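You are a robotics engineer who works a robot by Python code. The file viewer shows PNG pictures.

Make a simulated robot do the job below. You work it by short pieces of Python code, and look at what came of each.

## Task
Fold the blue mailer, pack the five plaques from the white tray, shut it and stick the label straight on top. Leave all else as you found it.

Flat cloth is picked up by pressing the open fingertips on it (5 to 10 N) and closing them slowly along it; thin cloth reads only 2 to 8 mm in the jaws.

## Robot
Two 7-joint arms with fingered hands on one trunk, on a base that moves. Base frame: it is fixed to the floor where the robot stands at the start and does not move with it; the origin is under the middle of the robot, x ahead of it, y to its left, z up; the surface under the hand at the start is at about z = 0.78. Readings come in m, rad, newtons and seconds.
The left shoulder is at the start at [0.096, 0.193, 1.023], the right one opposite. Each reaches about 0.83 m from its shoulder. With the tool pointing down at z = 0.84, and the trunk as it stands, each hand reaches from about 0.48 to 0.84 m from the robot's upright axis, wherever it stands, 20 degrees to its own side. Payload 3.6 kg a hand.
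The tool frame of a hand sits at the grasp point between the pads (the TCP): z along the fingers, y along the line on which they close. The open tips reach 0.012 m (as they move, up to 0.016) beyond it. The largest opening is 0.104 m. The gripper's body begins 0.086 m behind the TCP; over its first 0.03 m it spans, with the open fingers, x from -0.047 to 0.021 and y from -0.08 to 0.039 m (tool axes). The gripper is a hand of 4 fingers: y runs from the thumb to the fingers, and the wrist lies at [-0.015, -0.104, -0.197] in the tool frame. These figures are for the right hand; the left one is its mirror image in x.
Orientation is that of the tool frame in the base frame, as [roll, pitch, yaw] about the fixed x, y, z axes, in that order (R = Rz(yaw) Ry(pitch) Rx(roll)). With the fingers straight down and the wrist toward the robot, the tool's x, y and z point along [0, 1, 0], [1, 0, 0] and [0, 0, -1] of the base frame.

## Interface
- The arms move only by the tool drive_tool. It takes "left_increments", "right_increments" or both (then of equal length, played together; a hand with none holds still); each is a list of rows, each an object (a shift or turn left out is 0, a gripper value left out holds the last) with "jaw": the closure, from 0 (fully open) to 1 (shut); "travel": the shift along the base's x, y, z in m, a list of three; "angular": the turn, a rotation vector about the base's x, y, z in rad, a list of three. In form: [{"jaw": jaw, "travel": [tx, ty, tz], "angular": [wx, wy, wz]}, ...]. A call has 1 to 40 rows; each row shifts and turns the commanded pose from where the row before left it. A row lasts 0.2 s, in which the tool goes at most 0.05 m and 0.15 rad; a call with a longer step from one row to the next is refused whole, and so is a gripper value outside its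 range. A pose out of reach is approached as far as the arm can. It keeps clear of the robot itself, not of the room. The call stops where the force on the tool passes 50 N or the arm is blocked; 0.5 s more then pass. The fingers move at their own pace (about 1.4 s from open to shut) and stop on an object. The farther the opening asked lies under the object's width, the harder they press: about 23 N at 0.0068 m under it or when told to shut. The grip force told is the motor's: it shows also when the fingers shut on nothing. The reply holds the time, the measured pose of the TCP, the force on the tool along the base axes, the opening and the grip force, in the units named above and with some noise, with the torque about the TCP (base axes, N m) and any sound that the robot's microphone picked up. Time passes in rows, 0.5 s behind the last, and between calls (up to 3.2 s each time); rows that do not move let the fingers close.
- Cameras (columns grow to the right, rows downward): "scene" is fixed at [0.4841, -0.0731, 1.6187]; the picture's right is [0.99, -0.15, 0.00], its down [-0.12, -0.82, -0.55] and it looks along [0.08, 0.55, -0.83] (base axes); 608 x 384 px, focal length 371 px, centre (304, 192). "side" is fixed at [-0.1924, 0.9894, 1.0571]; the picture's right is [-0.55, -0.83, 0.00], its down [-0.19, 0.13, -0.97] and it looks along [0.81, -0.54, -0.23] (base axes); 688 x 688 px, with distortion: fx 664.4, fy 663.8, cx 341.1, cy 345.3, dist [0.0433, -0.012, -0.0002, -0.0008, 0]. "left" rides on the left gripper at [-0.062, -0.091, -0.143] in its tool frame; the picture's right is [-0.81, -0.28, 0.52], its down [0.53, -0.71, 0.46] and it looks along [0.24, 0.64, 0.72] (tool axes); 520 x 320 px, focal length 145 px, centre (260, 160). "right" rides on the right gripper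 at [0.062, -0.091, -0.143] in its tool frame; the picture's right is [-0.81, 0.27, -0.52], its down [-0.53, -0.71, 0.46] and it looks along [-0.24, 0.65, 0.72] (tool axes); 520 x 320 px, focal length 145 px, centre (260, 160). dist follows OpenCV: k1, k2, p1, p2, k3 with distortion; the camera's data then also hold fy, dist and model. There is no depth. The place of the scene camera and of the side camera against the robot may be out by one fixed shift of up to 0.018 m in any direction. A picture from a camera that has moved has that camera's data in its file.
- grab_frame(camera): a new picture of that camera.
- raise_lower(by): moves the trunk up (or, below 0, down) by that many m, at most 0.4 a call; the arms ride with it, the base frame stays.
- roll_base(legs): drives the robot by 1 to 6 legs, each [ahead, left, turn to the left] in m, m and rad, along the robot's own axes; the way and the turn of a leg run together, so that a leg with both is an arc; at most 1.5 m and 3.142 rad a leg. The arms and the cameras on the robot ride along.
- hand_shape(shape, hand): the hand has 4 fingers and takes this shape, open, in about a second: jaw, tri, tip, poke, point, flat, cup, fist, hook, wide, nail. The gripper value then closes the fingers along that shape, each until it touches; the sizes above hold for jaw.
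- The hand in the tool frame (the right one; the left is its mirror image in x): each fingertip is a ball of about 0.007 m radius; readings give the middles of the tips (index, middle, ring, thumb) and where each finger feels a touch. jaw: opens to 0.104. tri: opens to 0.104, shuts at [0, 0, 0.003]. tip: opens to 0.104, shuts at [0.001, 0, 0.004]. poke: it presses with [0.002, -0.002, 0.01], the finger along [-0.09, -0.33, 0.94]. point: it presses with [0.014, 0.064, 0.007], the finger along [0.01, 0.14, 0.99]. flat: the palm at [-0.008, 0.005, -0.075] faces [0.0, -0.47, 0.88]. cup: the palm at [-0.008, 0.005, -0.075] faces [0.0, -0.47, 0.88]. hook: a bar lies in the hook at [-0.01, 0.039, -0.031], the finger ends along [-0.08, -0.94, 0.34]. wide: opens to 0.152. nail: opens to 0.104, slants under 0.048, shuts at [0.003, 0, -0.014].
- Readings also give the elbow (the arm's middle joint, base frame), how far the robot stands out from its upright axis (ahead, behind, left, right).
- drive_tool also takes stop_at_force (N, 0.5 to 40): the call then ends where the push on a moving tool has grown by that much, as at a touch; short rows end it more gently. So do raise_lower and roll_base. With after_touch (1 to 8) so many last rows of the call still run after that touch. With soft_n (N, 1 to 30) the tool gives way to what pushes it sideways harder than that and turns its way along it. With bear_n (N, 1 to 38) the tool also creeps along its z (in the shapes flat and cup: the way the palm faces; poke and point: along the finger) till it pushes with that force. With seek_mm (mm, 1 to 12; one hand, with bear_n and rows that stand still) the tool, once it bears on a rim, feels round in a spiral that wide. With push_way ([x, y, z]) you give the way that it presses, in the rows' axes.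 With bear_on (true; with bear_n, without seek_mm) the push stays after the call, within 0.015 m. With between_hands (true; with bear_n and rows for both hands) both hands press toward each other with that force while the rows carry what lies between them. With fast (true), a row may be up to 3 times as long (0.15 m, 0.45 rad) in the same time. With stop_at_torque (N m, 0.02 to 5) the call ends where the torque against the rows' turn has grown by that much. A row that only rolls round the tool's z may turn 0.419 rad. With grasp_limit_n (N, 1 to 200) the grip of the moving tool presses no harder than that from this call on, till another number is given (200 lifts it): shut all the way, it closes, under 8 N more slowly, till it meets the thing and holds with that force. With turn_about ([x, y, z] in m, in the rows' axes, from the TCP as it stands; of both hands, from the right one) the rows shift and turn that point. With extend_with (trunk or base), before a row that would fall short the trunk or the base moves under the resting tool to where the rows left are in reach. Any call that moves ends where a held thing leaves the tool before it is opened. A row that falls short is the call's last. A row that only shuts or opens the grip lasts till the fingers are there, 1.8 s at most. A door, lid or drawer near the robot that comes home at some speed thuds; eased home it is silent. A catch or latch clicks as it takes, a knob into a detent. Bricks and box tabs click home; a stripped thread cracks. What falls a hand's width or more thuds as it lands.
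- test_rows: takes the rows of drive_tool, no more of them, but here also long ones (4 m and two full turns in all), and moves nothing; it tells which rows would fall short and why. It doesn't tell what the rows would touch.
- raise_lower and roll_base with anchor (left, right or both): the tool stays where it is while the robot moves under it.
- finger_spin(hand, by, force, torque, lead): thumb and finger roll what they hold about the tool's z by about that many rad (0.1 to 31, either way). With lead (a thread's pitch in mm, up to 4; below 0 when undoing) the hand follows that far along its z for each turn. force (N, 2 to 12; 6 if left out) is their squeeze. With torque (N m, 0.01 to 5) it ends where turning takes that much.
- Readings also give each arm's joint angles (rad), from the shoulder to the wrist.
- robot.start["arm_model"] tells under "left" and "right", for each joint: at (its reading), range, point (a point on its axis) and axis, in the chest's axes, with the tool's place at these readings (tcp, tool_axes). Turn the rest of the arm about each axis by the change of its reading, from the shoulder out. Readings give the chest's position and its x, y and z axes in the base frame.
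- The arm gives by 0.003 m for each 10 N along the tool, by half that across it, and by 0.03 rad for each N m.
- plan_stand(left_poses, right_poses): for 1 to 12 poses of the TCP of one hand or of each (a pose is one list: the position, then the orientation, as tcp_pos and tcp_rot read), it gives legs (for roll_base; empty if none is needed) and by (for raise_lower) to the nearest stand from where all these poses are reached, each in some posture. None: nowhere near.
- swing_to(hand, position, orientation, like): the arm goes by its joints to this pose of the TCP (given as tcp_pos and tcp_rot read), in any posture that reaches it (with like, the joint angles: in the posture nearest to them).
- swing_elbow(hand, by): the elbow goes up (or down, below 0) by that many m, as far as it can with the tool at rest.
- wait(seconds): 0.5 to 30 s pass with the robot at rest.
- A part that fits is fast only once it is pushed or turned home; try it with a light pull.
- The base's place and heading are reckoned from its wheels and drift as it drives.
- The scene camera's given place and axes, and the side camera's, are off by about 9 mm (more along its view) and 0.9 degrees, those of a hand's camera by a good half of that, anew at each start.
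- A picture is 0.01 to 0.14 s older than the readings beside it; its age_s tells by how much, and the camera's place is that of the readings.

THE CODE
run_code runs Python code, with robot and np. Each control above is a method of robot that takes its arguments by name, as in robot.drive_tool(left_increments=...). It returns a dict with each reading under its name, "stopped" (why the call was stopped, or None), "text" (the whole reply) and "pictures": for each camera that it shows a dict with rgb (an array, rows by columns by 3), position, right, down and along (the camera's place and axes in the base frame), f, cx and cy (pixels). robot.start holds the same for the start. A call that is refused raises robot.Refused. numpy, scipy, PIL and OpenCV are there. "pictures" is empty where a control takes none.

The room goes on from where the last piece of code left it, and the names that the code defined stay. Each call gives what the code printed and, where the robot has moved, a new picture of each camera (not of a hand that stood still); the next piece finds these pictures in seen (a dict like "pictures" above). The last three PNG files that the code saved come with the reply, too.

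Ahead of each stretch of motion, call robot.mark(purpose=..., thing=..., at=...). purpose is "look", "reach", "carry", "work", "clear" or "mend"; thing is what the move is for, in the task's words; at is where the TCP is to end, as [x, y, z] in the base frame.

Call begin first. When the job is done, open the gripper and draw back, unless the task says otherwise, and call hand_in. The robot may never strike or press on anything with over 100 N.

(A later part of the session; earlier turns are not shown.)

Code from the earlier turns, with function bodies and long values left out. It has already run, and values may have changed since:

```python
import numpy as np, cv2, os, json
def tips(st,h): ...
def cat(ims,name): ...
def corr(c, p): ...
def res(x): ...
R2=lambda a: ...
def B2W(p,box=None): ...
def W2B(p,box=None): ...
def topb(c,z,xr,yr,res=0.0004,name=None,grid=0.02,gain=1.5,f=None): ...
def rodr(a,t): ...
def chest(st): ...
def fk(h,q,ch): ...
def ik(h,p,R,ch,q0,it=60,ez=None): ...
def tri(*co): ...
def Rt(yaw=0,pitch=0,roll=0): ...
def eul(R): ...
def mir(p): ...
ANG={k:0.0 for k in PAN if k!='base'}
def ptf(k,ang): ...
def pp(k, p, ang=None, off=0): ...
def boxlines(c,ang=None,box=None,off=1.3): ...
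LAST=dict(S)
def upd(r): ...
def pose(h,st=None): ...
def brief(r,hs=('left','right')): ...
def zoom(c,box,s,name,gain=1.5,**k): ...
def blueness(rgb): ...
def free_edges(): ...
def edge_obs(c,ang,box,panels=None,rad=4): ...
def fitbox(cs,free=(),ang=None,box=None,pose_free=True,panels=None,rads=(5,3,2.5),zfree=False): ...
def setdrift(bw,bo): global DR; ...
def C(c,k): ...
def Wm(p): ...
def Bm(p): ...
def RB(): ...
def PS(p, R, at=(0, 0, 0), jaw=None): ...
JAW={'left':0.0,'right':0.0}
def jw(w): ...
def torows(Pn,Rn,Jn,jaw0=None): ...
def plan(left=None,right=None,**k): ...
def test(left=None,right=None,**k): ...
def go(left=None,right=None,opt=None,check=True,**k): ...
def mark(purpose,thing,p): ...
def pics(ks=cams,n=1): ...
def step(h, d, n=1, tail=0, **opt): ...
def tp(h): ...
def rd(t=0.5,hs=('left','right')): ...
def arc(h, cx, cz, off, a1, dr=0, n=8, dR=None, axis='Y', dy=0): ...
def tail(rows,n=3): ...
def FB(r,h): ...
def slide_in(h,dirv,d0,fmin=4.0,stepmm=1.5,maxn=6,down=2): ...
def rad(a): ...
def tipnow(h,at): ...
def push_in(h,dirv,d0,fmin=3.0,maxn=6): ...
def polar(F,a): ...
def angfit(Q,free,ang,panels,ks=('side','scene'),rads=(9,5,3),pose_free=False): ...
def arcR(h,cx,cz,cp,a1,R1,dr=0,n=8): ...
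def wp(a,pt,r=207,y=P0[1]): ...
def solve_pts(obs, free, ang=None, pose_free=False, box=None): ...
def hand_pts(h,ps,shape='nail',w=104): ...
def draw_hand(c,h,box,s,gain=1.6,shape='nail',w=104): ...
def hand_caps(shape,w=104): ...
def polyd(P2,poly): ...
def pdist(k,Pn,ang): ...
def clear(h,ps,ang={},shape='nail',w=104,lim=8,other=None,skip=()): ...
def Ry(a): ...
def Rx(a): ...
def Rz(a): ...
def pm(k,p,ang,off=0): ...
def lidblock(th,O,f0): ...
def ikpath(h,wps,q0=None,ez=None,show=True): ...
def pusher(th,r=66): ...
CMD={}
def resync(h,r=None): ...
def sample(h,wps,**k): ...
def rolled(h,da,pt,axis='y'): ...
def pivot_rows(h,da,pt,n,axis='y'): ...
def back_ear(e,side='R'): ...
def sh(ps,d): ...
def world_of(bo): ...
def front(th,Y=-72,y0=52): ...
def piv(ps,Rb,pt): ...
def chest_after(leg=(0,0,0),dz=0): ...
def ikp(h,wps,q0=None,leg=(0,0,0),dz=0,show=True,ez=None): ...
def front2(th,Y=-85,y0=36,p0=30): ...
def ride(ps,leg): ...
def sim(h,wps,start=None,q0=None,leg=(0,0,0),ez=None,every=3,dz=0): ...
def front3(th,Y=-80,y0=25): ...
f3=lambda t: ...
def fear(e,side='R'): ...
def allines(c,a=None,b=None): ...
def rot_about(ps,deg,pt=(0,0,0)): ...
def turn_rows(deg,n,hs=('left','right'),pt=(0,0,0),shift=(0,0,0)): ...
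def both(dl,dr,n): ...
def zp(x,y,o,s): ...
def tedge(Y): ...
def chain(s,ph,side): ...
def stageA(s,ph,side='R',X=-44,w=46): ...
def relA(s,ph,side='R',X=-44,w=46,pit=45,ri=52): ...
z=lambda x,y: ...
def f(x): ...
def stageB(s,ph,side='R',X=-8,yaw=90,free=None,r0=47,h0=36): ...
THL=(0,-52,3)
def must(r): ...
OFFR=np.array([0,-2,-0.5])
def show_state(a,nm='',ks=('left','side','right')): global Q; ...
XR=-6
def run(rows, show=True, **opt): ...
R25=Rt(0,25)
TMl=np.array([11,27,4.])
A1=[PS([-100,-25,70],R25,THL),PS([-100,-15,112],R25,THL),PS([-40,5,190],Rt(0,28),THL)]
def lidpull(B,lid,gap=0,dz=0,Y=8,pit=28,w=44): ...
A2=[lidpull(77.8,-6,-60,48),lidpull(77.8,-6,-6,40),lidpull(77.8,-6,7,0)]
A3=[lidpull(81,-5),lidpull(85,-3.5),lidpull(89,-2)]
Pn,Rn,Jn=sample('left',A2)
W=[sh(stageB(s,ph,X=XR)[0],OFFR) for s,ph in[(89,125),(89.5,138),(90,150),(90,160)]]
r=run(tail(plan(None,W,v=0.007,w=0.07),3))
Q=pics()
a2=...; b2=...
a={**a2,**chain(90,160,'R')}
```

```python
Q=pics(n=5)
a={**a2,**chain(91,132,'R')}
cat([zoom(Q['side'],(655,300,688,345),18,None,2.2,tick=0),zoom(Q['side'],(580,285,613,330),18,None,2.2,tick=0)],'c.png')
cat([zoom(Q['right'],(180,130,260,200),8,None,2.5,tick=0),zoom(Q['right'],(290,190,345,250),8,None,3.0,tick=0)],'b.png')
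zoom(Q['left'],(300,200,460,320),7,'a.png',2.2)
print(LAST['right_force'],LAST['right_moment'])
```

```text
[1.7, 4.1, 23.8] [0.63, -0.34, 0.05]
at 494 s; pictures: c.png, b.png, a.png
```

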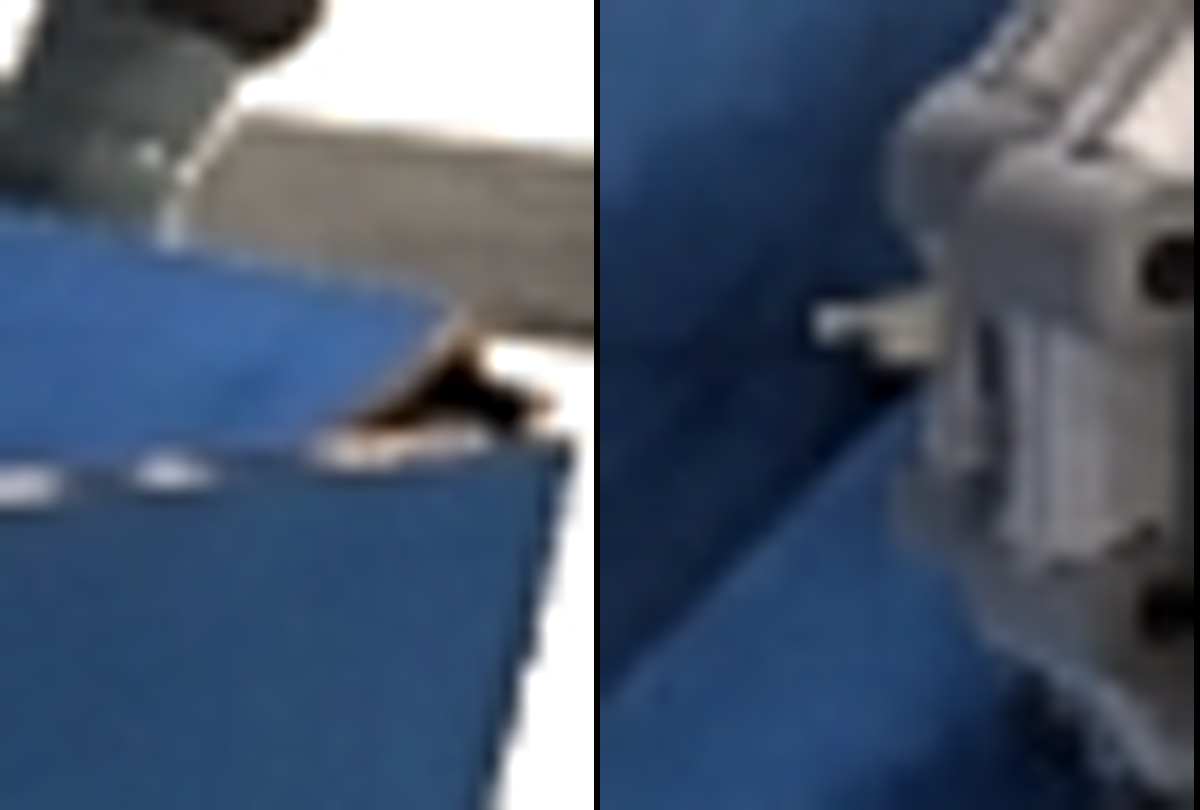

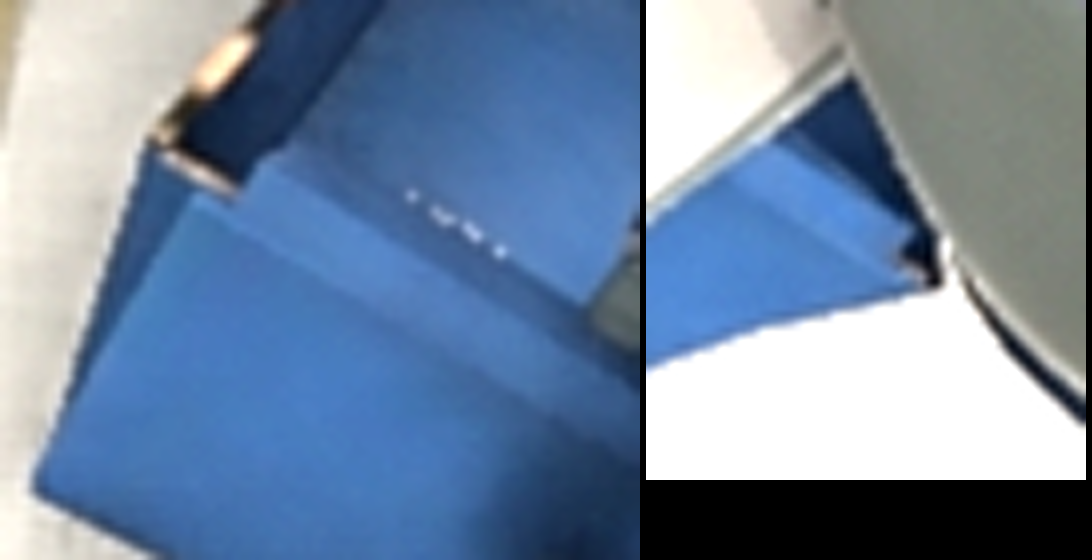

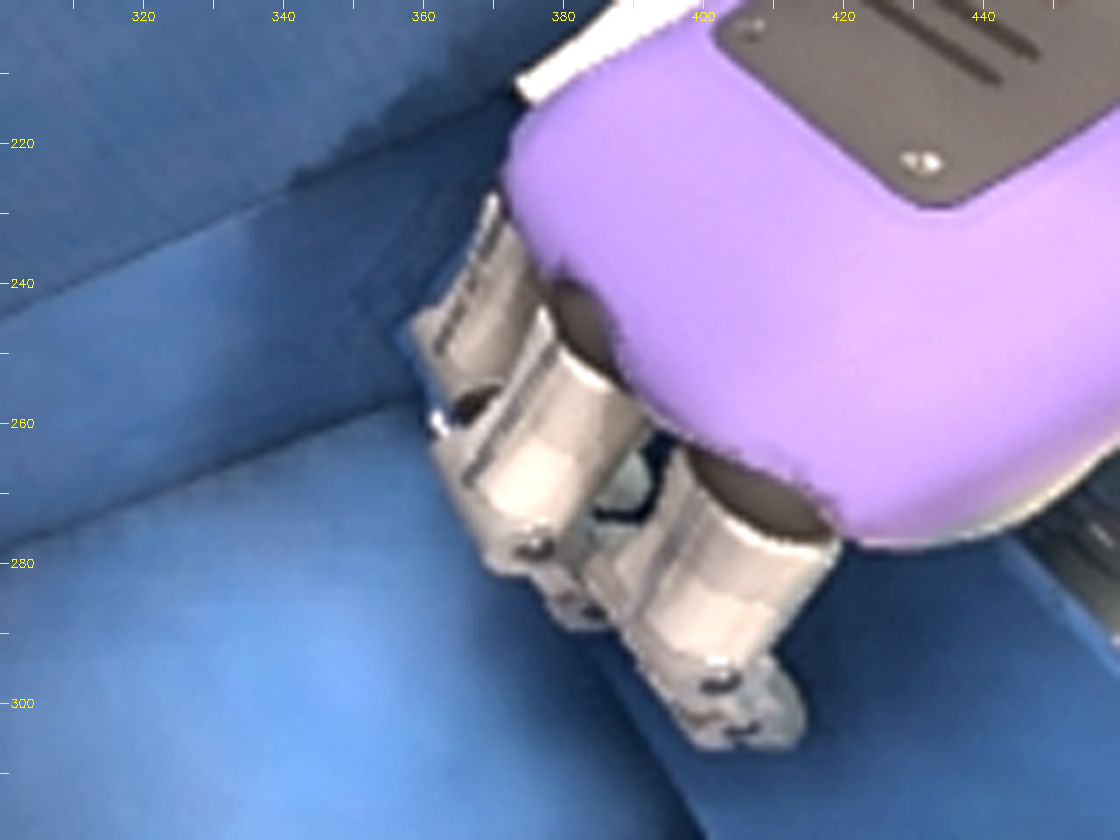

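```python
mark('mend','ease the right inner wall off the ears',stageB(86,120)[0])
sB=lambda s,ph:sh(stageB(s,ph,X=-4,r0=47,h0=38)[0],OFFR)
print(stageB(86,120,r0=47,h0=38)[2:])
r=run(tail(plan(None,[sB(86,120)],n=6),3));print(tp('right'),r.get('right_touch'),r.get('right_mean force'),r.get('left_mean force'))
def look2(s,ph,n=2):
    global Q,a2,b2
    Q=pics(n=n)
    a2,b2=fitbox([Q['side'],Q['scene']],free=['F','B','lid'],ang={'B':86,'F':84,'lid':12},panels=['sL','iL','tL','F','eFL','lid','wL','wR','eBL','tuck'],rads=(9,6,4,3))
    a={**a2,**chain(s,ph,'R')}
    zoom(Q['right'],(150,110,350,260),5,'b.png',2.0,lines=allines(Q['right'],a,b2))
    zoom(Q['side'],(540,250,688,400),6,'c.png',1.8)
    zoom(Q['side'],(400,280,560,420),6,'a.png',1.8,lines=allines(Q['side'],a,b2))
look2(86,120)
```

```text
(array([ -8.        , -76.6645468 ,  71.17287036]), np.float64(47.8520097907433), np.float64(30.2630899087456))
t 496.6 stopped: None
   left [ 39.3  -4.4 271.6] F [0.2 0.2 0.3] w 0.0441 ff 0.0 touch [] 
   right [  -6.  -105.6   56.1] F [-0.  -0.7  1.5] w 0.0472 ff 0.0 touch [0, 1, 3] 
[[ -11.6  -74.7   69.1]
 [   4.7  -75.7   68.7]
 [  21.7  -78.4   71.7]
 [  -6.1 -127.2   40.6]] [[0.0053, 0.0266, 0.007], [-0.0116, 0.0274, 0.0072], None, [-0.0001, -0.0205, 0.0056]] [-0.2, -0.72, 1.49] [0.2, 0.17, 0.31]
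fit n [125, 104] rms 1.10 dxy,yaw,z [0.13 0.27 0.48 0.  ] {'F': np.float64(82.6), 'B': np.float64(85.0), 'lid': np.float64(11.8)}
at 497 s; pictures: scene, right, side, b.png, c.png, a.png
```

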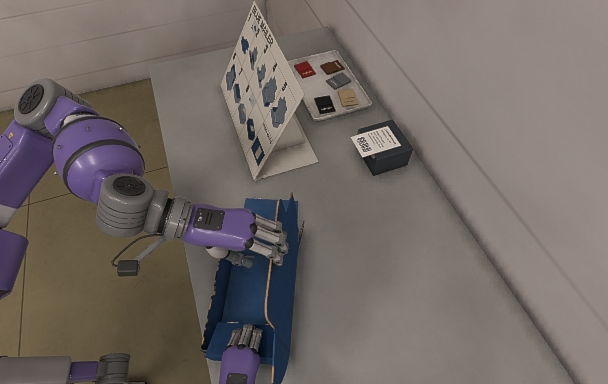

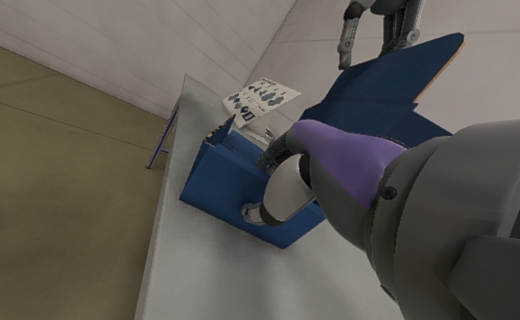

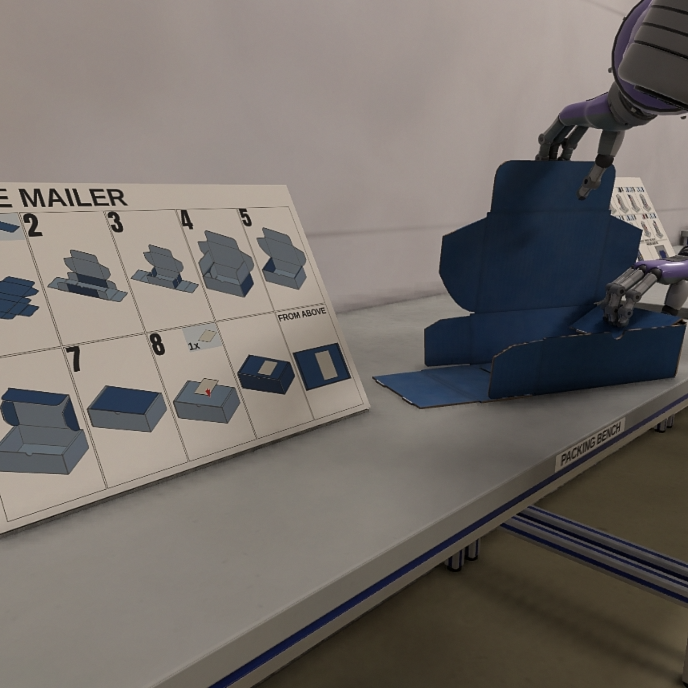

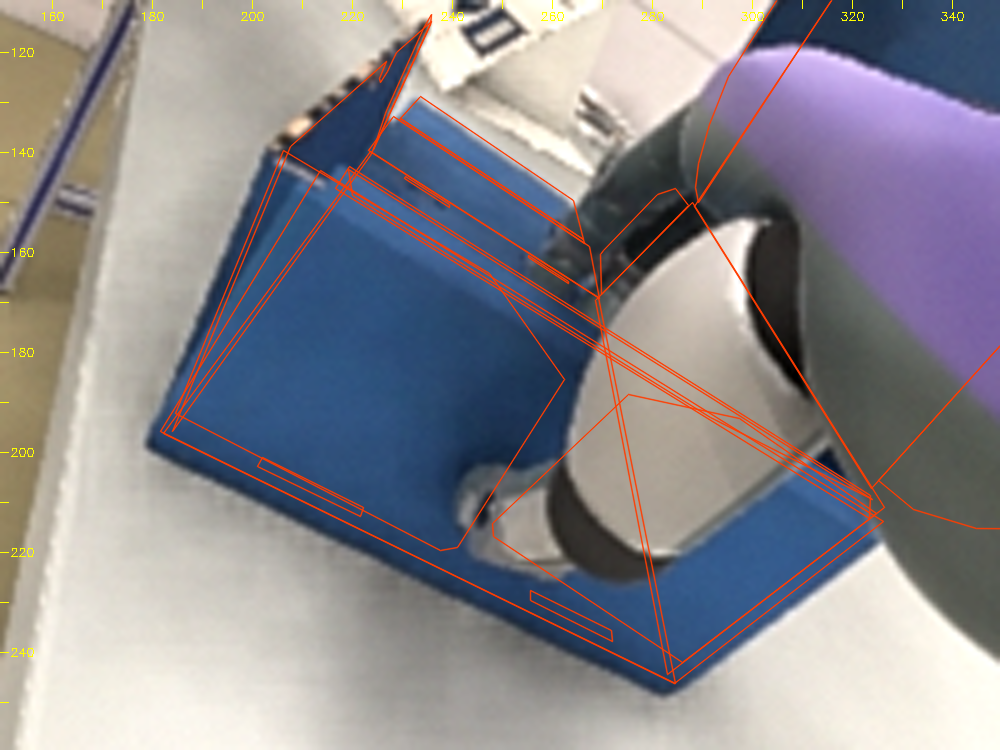

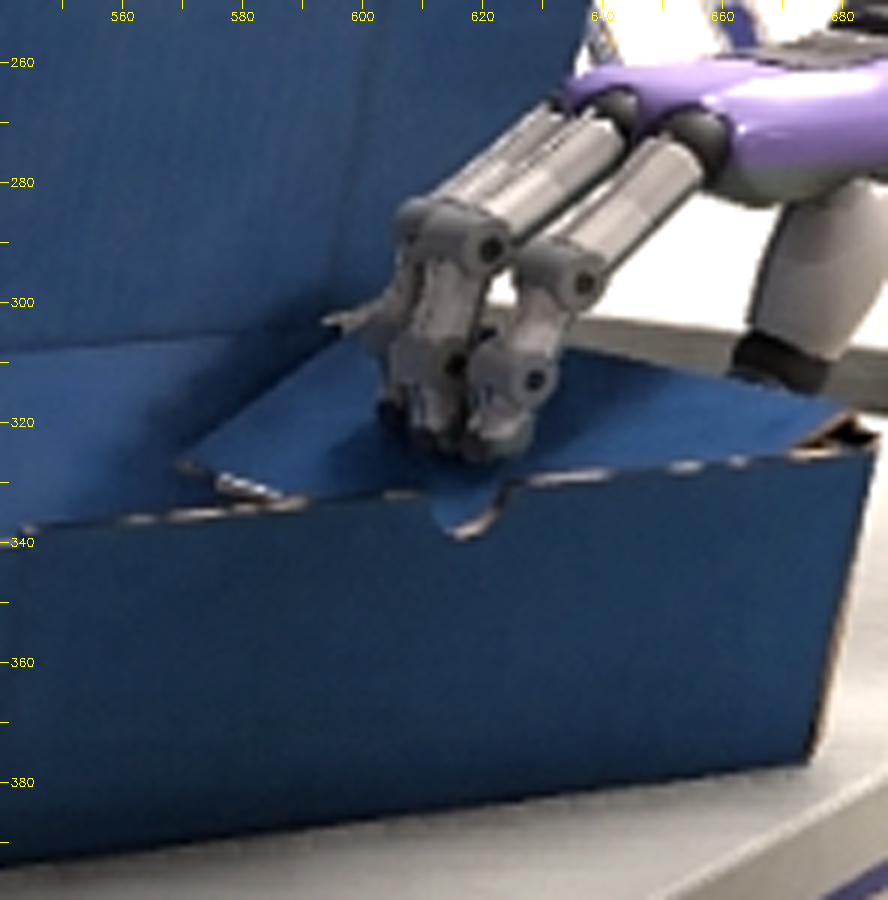

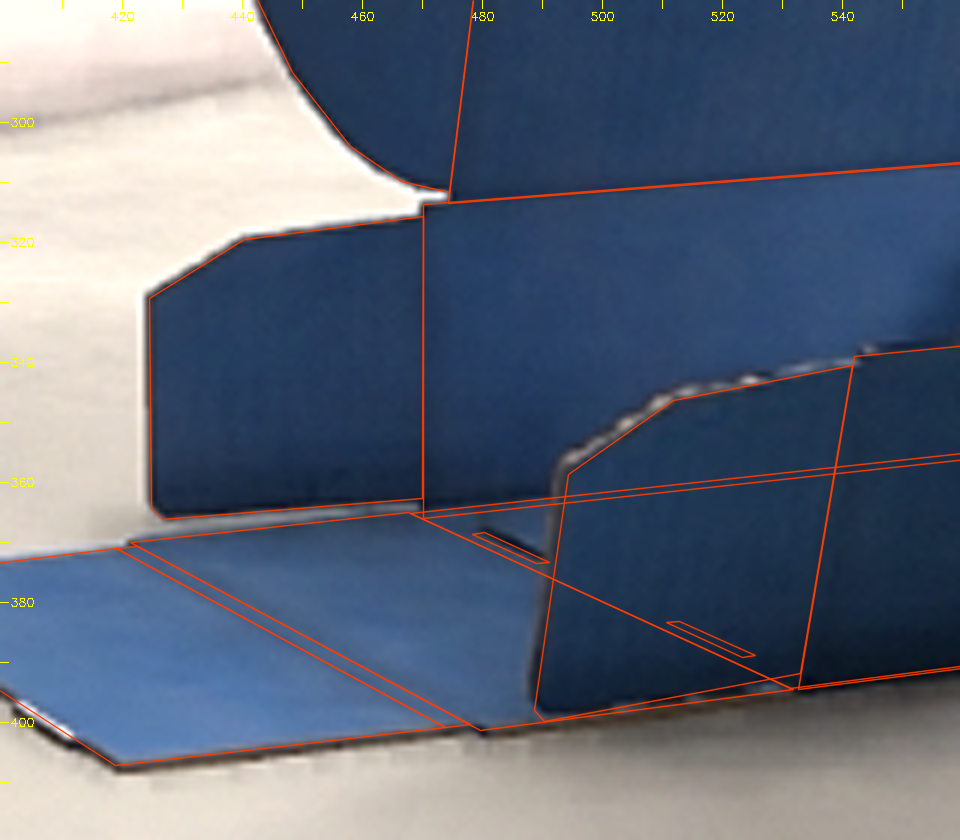

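```python
r=step('left',[-20,0,-4],4,show=False)
mark('work','roll the right inner wall over',stageB(90,180)[0])
for s_,ph_ in[(86,131),(86.5,141),(87,151)]:
    r=run(tail(plan(None,[sB(s_,ph_)],n=4),2),show=False);F=FB(r,'right')
    print(s_,ph_,tp('right')[[1,3]].tolist(),'F',F.round(1),'w',r['right_gripper_width'],'cmd w %.1f'%(104*(1-JAW['right'])),'ff',r['right_finger_force'],[i for i,t in enumerate(r.get('right_touch') or []) if t])
    if np.linalg.norm(F)>7 or r['right_finger_force']>12:break
look2(s_,ph_)
```

```text
86 131 [[3.3, -80.9, 62.0], [-6.7, -129.8, 41.4]] F [ 0.2 -0.2  0.6] w 0.0396 cmd w 41.0 ff 1.5 [0, 1, 2, 3]
86.5 141 [[4.5, -87.2, 54.5], [-5.5, -127.6, 42.7]] F [0.3 0.  0.2] w 0.0278 cmd w 34.5 ff 1.2 [0, 1, 3]
87 151 [[4.5, -91.7, 48.0], [-7.0, -132.1, 39.0]] F [0.  0.5 1.4] w 0.0275 cmd w 27.8 ff 0.1 [0, 1, 3]
fit n [121, 90] rms 1.06 dxy,yaw,z [-3.86 -5.12  1.36  0.  ] {'F': np.float64(84.0), 'B': np.float64(89.5), 'lid': np.float64(10.8)}
at 503 s; pictures: scene, right, left, side, b.png, c.png, a.png
```

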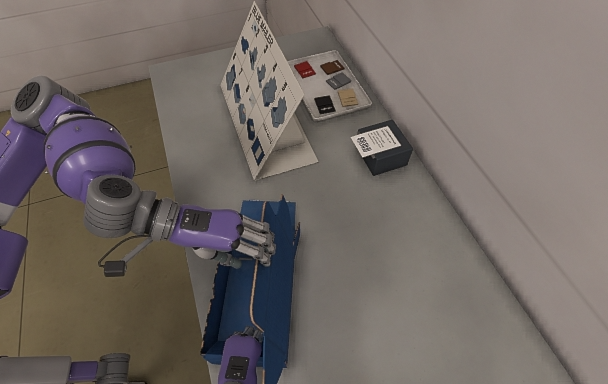

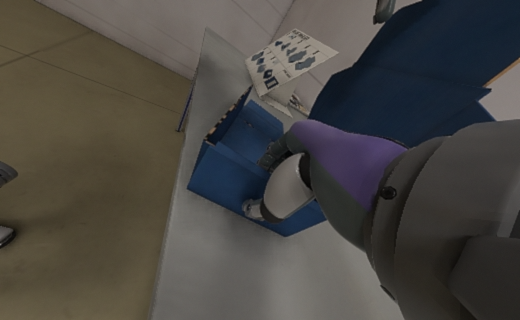

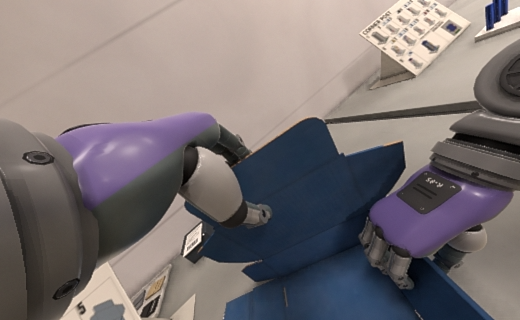

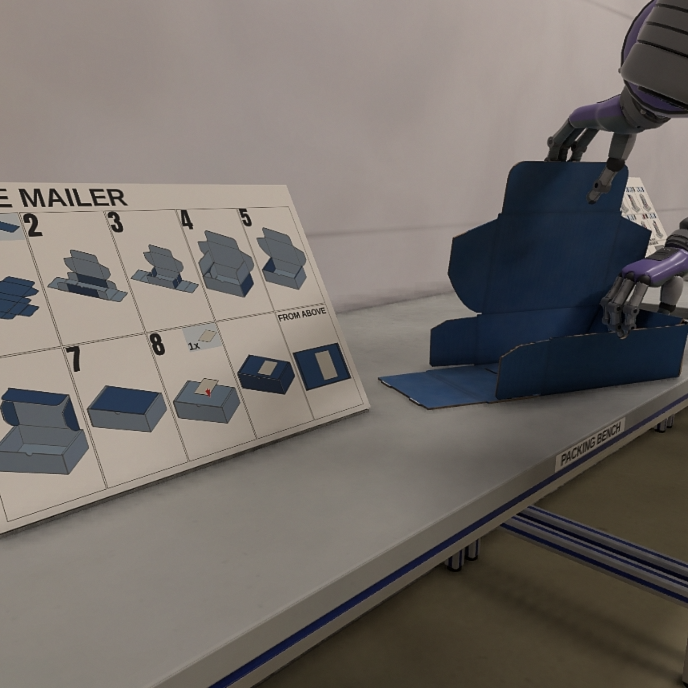

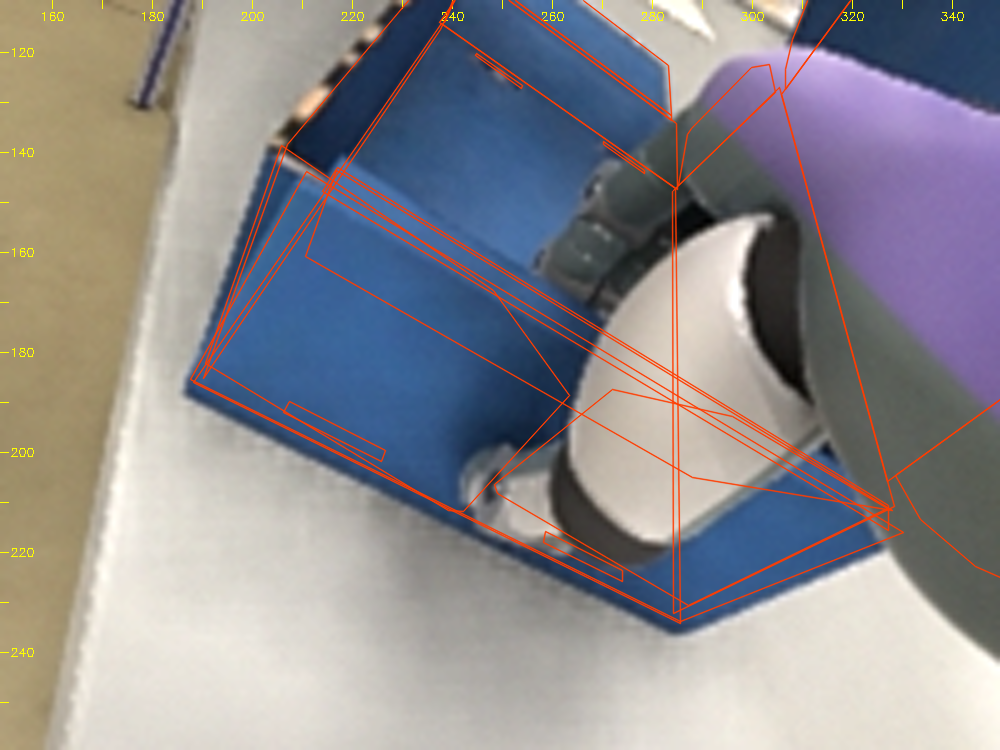

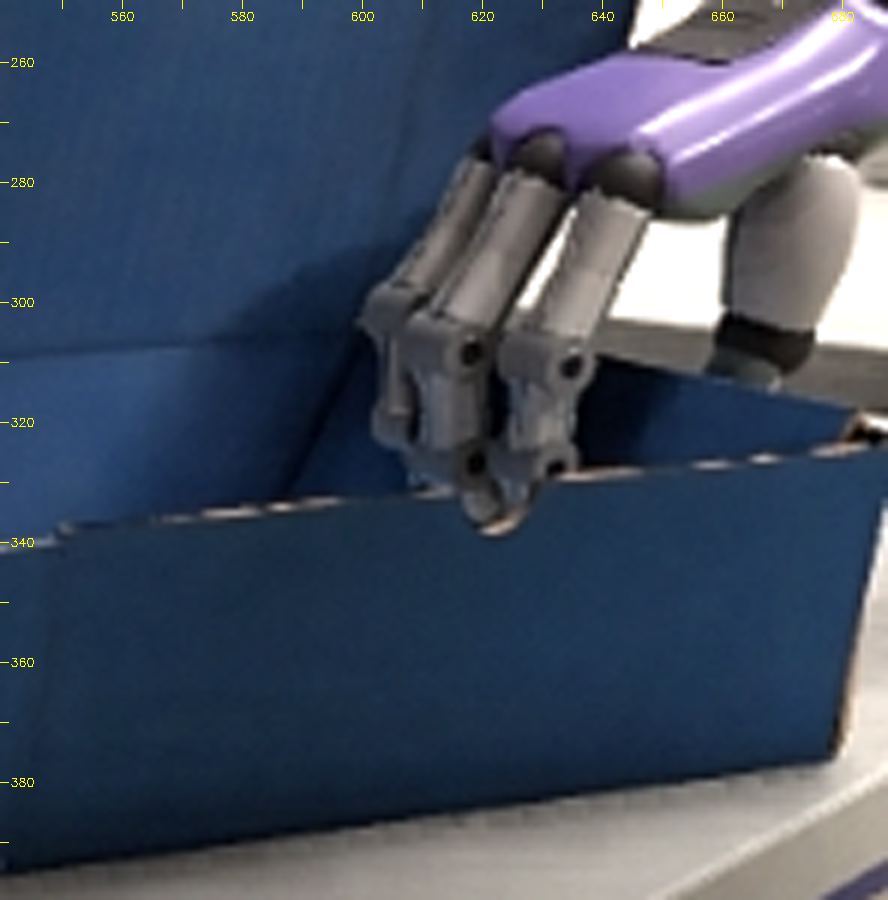

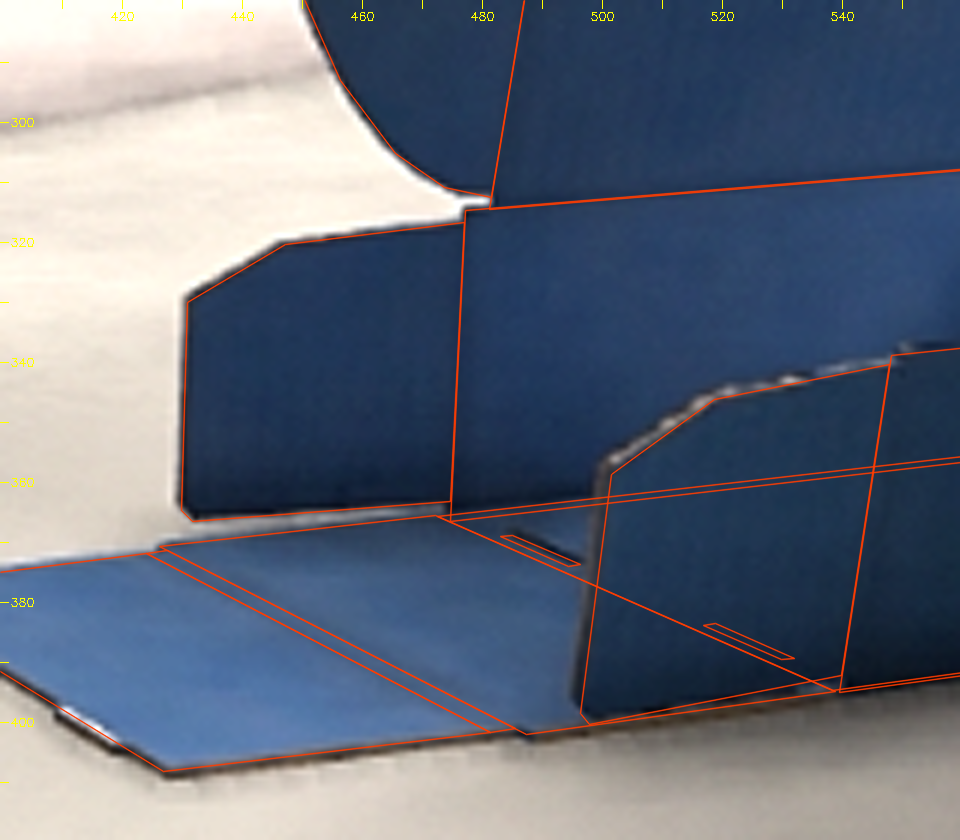

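```python
BOX=b2;ANG.update({k:a2[k] for k in('F','B','lid')});print(tp('right'),Bm(CMD['right'][0]))
OFFR=np.array([0,-1,-0.5])
sB=lambda s,ph:sh(stageB(s,ph,X=-4,r0=47,h0=38)[0],OFFR)
print([Bm(sB(*x)[0]).round(1) for x in[(89,151),(90,163),(90,173),(90,180)]])
last=sB(90,180);last=(last[0],last[1],1.0)
r=run(tail(plan(None,[sB(90,163),sB(90,173),last],n=10),4),grasp_limit_n=22)
print(tp('right'),r.get('right_touch'));print([l for l in r['text'].split('\n') if 'sound' in l or 'click' in l])
look2(90,180)
zoom(Q['left'],(300,220,520,320),5,'a.png',2.0,lines=allines(Q['left'],{**a2,**chain(90,180,'R')},b2))
```

```text
[[ -11.2  -85.5   47.7]
 [   5.1  -86.    48. ]
 [  21.9  -85.3   52. ]
 [  -7.4 -126.2   39. ]] [  -3.87798962 -105.98183827   48.74643154]
[array([  -4. , -109.3,   48.5]), array([  -4. , -111.8,   46.2]), array([  -4. , -114.8,   45. ]), array([  -4. , -117. ,   44.5])]
t 505.8 stopped: None
   left [ 22.4   1.2 266.7] F [0.1 0.1 0.2] w 0.0442 ff 0.0 touch [] 
   right [  -4.8 -117.1   44.1] F [-0.2  0.3 -0. ] w 0.0097 ff 21.8 touch [0, 1, 2, 3] 
[[ -11.6 -108.1   40.8]
 [   6.7 -107.6   41.3]
 [  23.6 -105.6   43.9]
 [  -6.  -126.5   44.2]] [[0.0067, 0.0051, 0.0035], [-0.0112, 0.0054, 0.0023], [-0.0284, 0.0052, 0.0001], [0.0012, -0.0044, 0.0011]]
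[]
fit n [117, 88] rms 1.17 dxy,yaw,z [-2.72 -2.38  0.68  0.  ] {'F': np.float64(84.4), 'B': np.float64(89.1), 'lid': np.float64(10.4)}
at 506 s; pictures: scene, right, side, b.png, c.png, a.png
```

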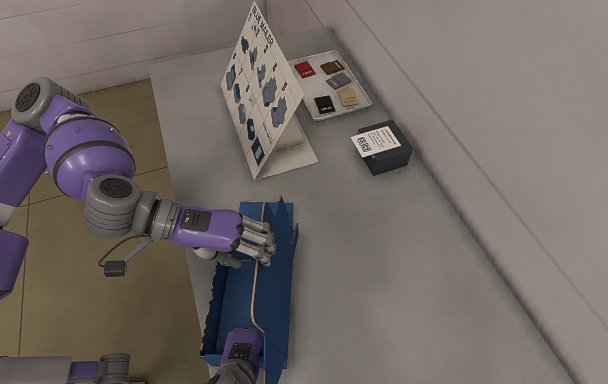

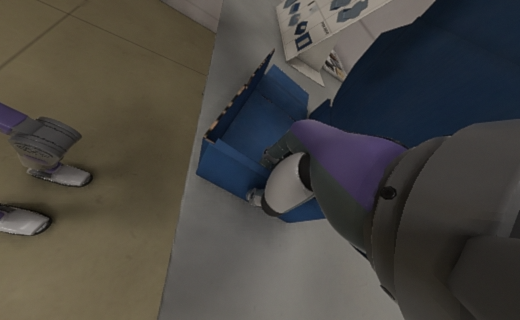

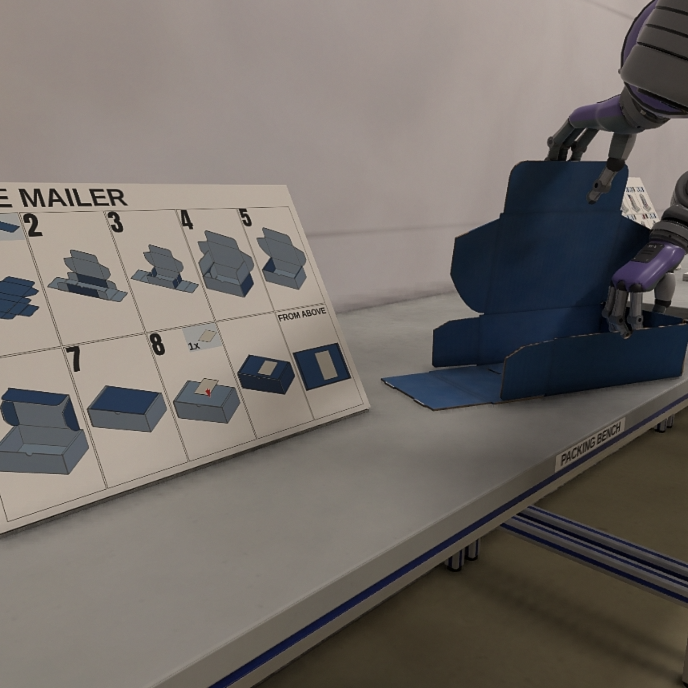

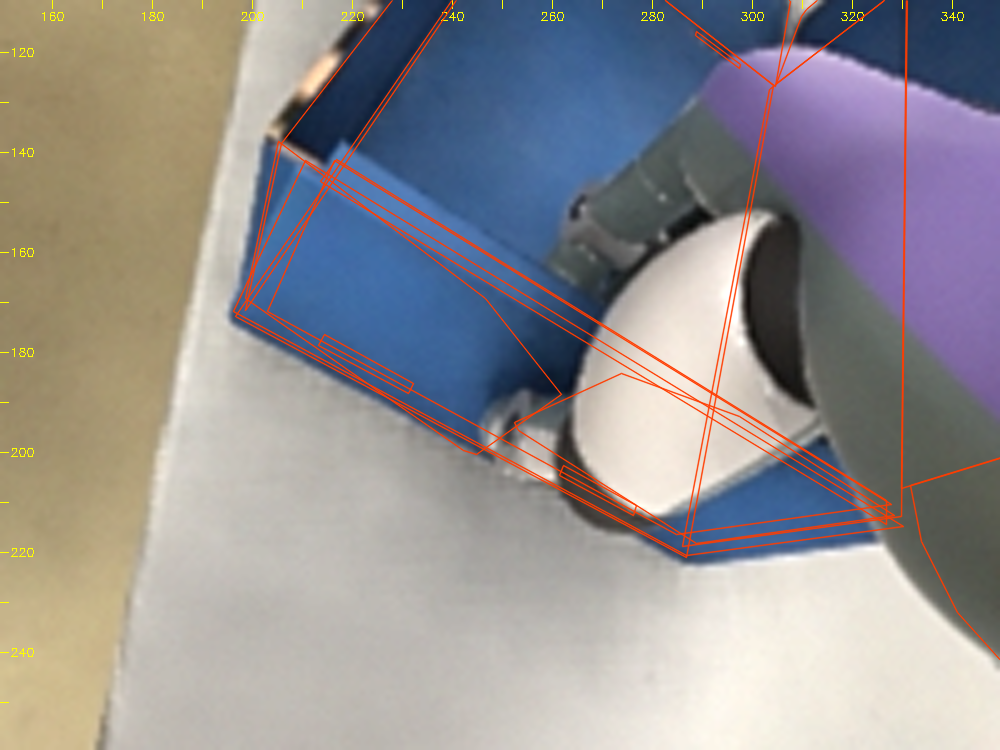

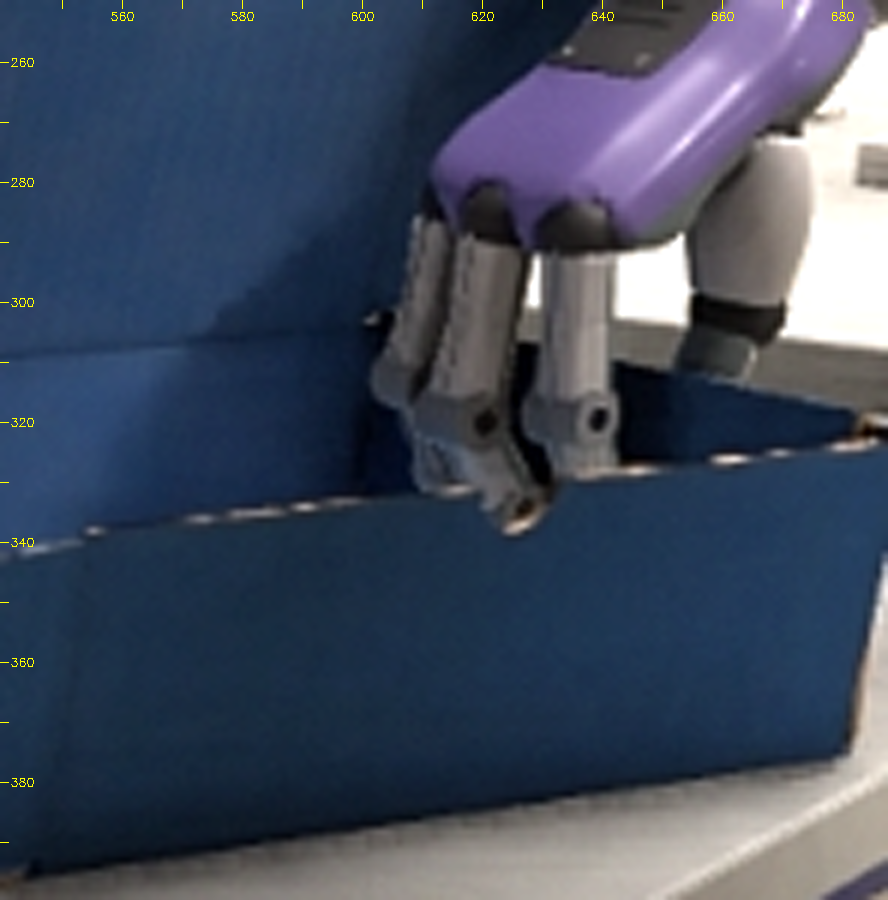

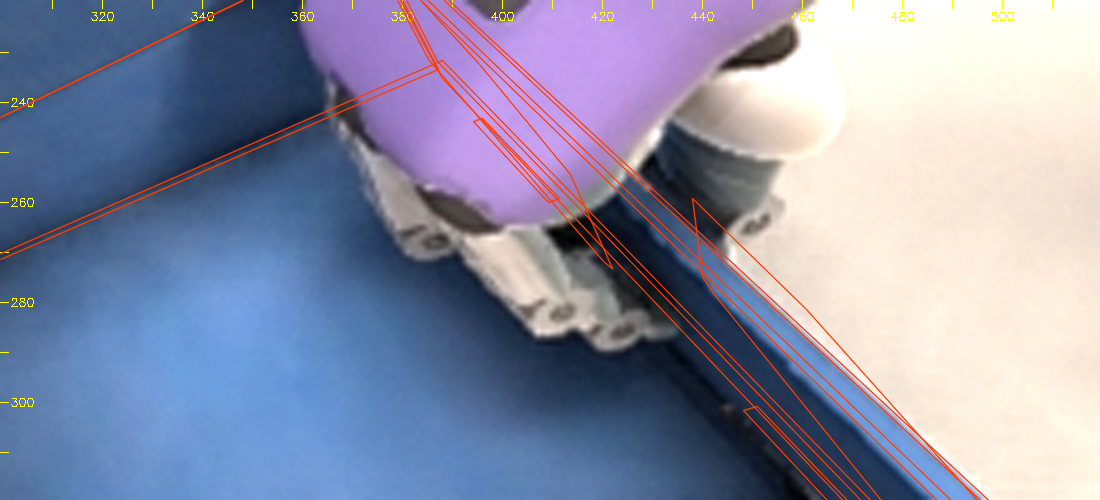

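```python
BOX=b2;resync('right');t=tp('right')
mark('work','press the right inner wall down into its slots',sh(pose('right'),[0,0,-8]))
p0=(CMD['right'][0],CMD['right'][1],None)
tgt=sh(piv(p0,Rx(-7),t[3]),[0,0,-7])
r=run(tail(plan(None,[tgt],n=8),3));print(tp('right'),r.get('right_touch'))
print(r['text'])
look2(90,180)
zoom(Q['left'],(300,220,520,320),5,'a.png',2.0)
```

```text
!! right off its command by [-2.4  2.7  5. ]
t 508.1 stopped: None
   left [ 23.4   3.7 266.4] F [ 0.3 -0.2 -0.2] w 0.0442 ff 0.1 touch [] 
   right [  -6.4 -111.6   41. ] F [-1.1  0.5 13.3] w 0.0107 ff 22.0 touch [0, 1, 2, 3] 
[[ -13.4 -103.8   37.6]
 [   3.9 -103.    38.9]
 [  20.8 -102.    40.4]
 [  -7.6 -122.3   41.2]] [[0.0069, 0.0044, 0.0037], [-0.01, 0.004, 0.0019], [-0.0273, 0.0038, 0.0], [0.0007, -0.0052, 0.0012]]
time_s: 508.1
left_tcp_pos: [0.4227, 0.181, 1.0464]
left_tcp_rot: [2.652, 0.005, 1.358]
left_force: [0.3, -0.1, 1.1]
left_mean force: [0.27, -0.21, -0.18]
left_moment: [-0.01, 0.04, 0.0]
left_gripper_width: 0.0442
left_finger_force: 0.1
left_shape: jaw
left_fingertips: [[-0.0059, 0.0289, 0.004], [0.0112, 0.0296, 0.0038], [0.0277, 0.0304, 0.0001], [0.0003, -0.0293, 0.0032]]
left_joint angles: [-0.307, 2.234, 1.293, 2.014, 0.998, -0.993, 1.204]
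left_elbow: [0.0952, 0.4833, 1.1454]
right_tcp_pos: [0.3722, 0.0731, 0.821]
right_tcp_rot: [-2.952, 0.0, 2.939]
right_force: [-0.3, 1.9, 11.9]
right_mean force: [-0.99, 0.68, 13.28]
right_moment: [0.08, 0.04, -0.03]
right_gripper_width: 0.0107
right_finger_force: 22.0
right_shape: jaw
right_fingertips: [[0.0071, 0.0082, 0.0019], [-0.0101, 0.009, 0.0004], [-0.027, 0.01, -0.0013], [0.001, -0.0105, 0.0018]]
right_touch: [[0.0069, 0.0044, 0.0037], [-0.01, 0.004, 0.0019], [-0.0273, 0.0038, 0.0], [0.0007, -0.0052, 0.0012]]
right_joint angles: [2.608, 0.216, -2.206, 1.344, -0.71, 0.803, 2.435]
right_elbow: [0.1721, -0.1799, 1.1308]
right joints allow a turn about the tool's z of: [0.349, -0.873]
trunk travel left (down, up): [-0.255, 0.281]
robot x, y, heading: [-0.2011, 0.078, -0.047]
stands out: [0.661, 0.292, 0.491, 0.313]
chest position: [-0.121, 0.0709, 1.038]
chest axes: [[0.8027, -0.0408, -0.595], [0.0507, 0.9987, -0.0001], [0.5942, -0.0302, 0.8038]]
fit n [110, 88] rms 1.10 dxy,yaw,z [-0.1   1.22  0.14  0.  ] {'F': np.float64(84.5), 'B': np.float64(89.6), 'lid': np.float64(10.4)}
at 508 s; pictures: scene, right, side, b.png, c.png, a.png
```

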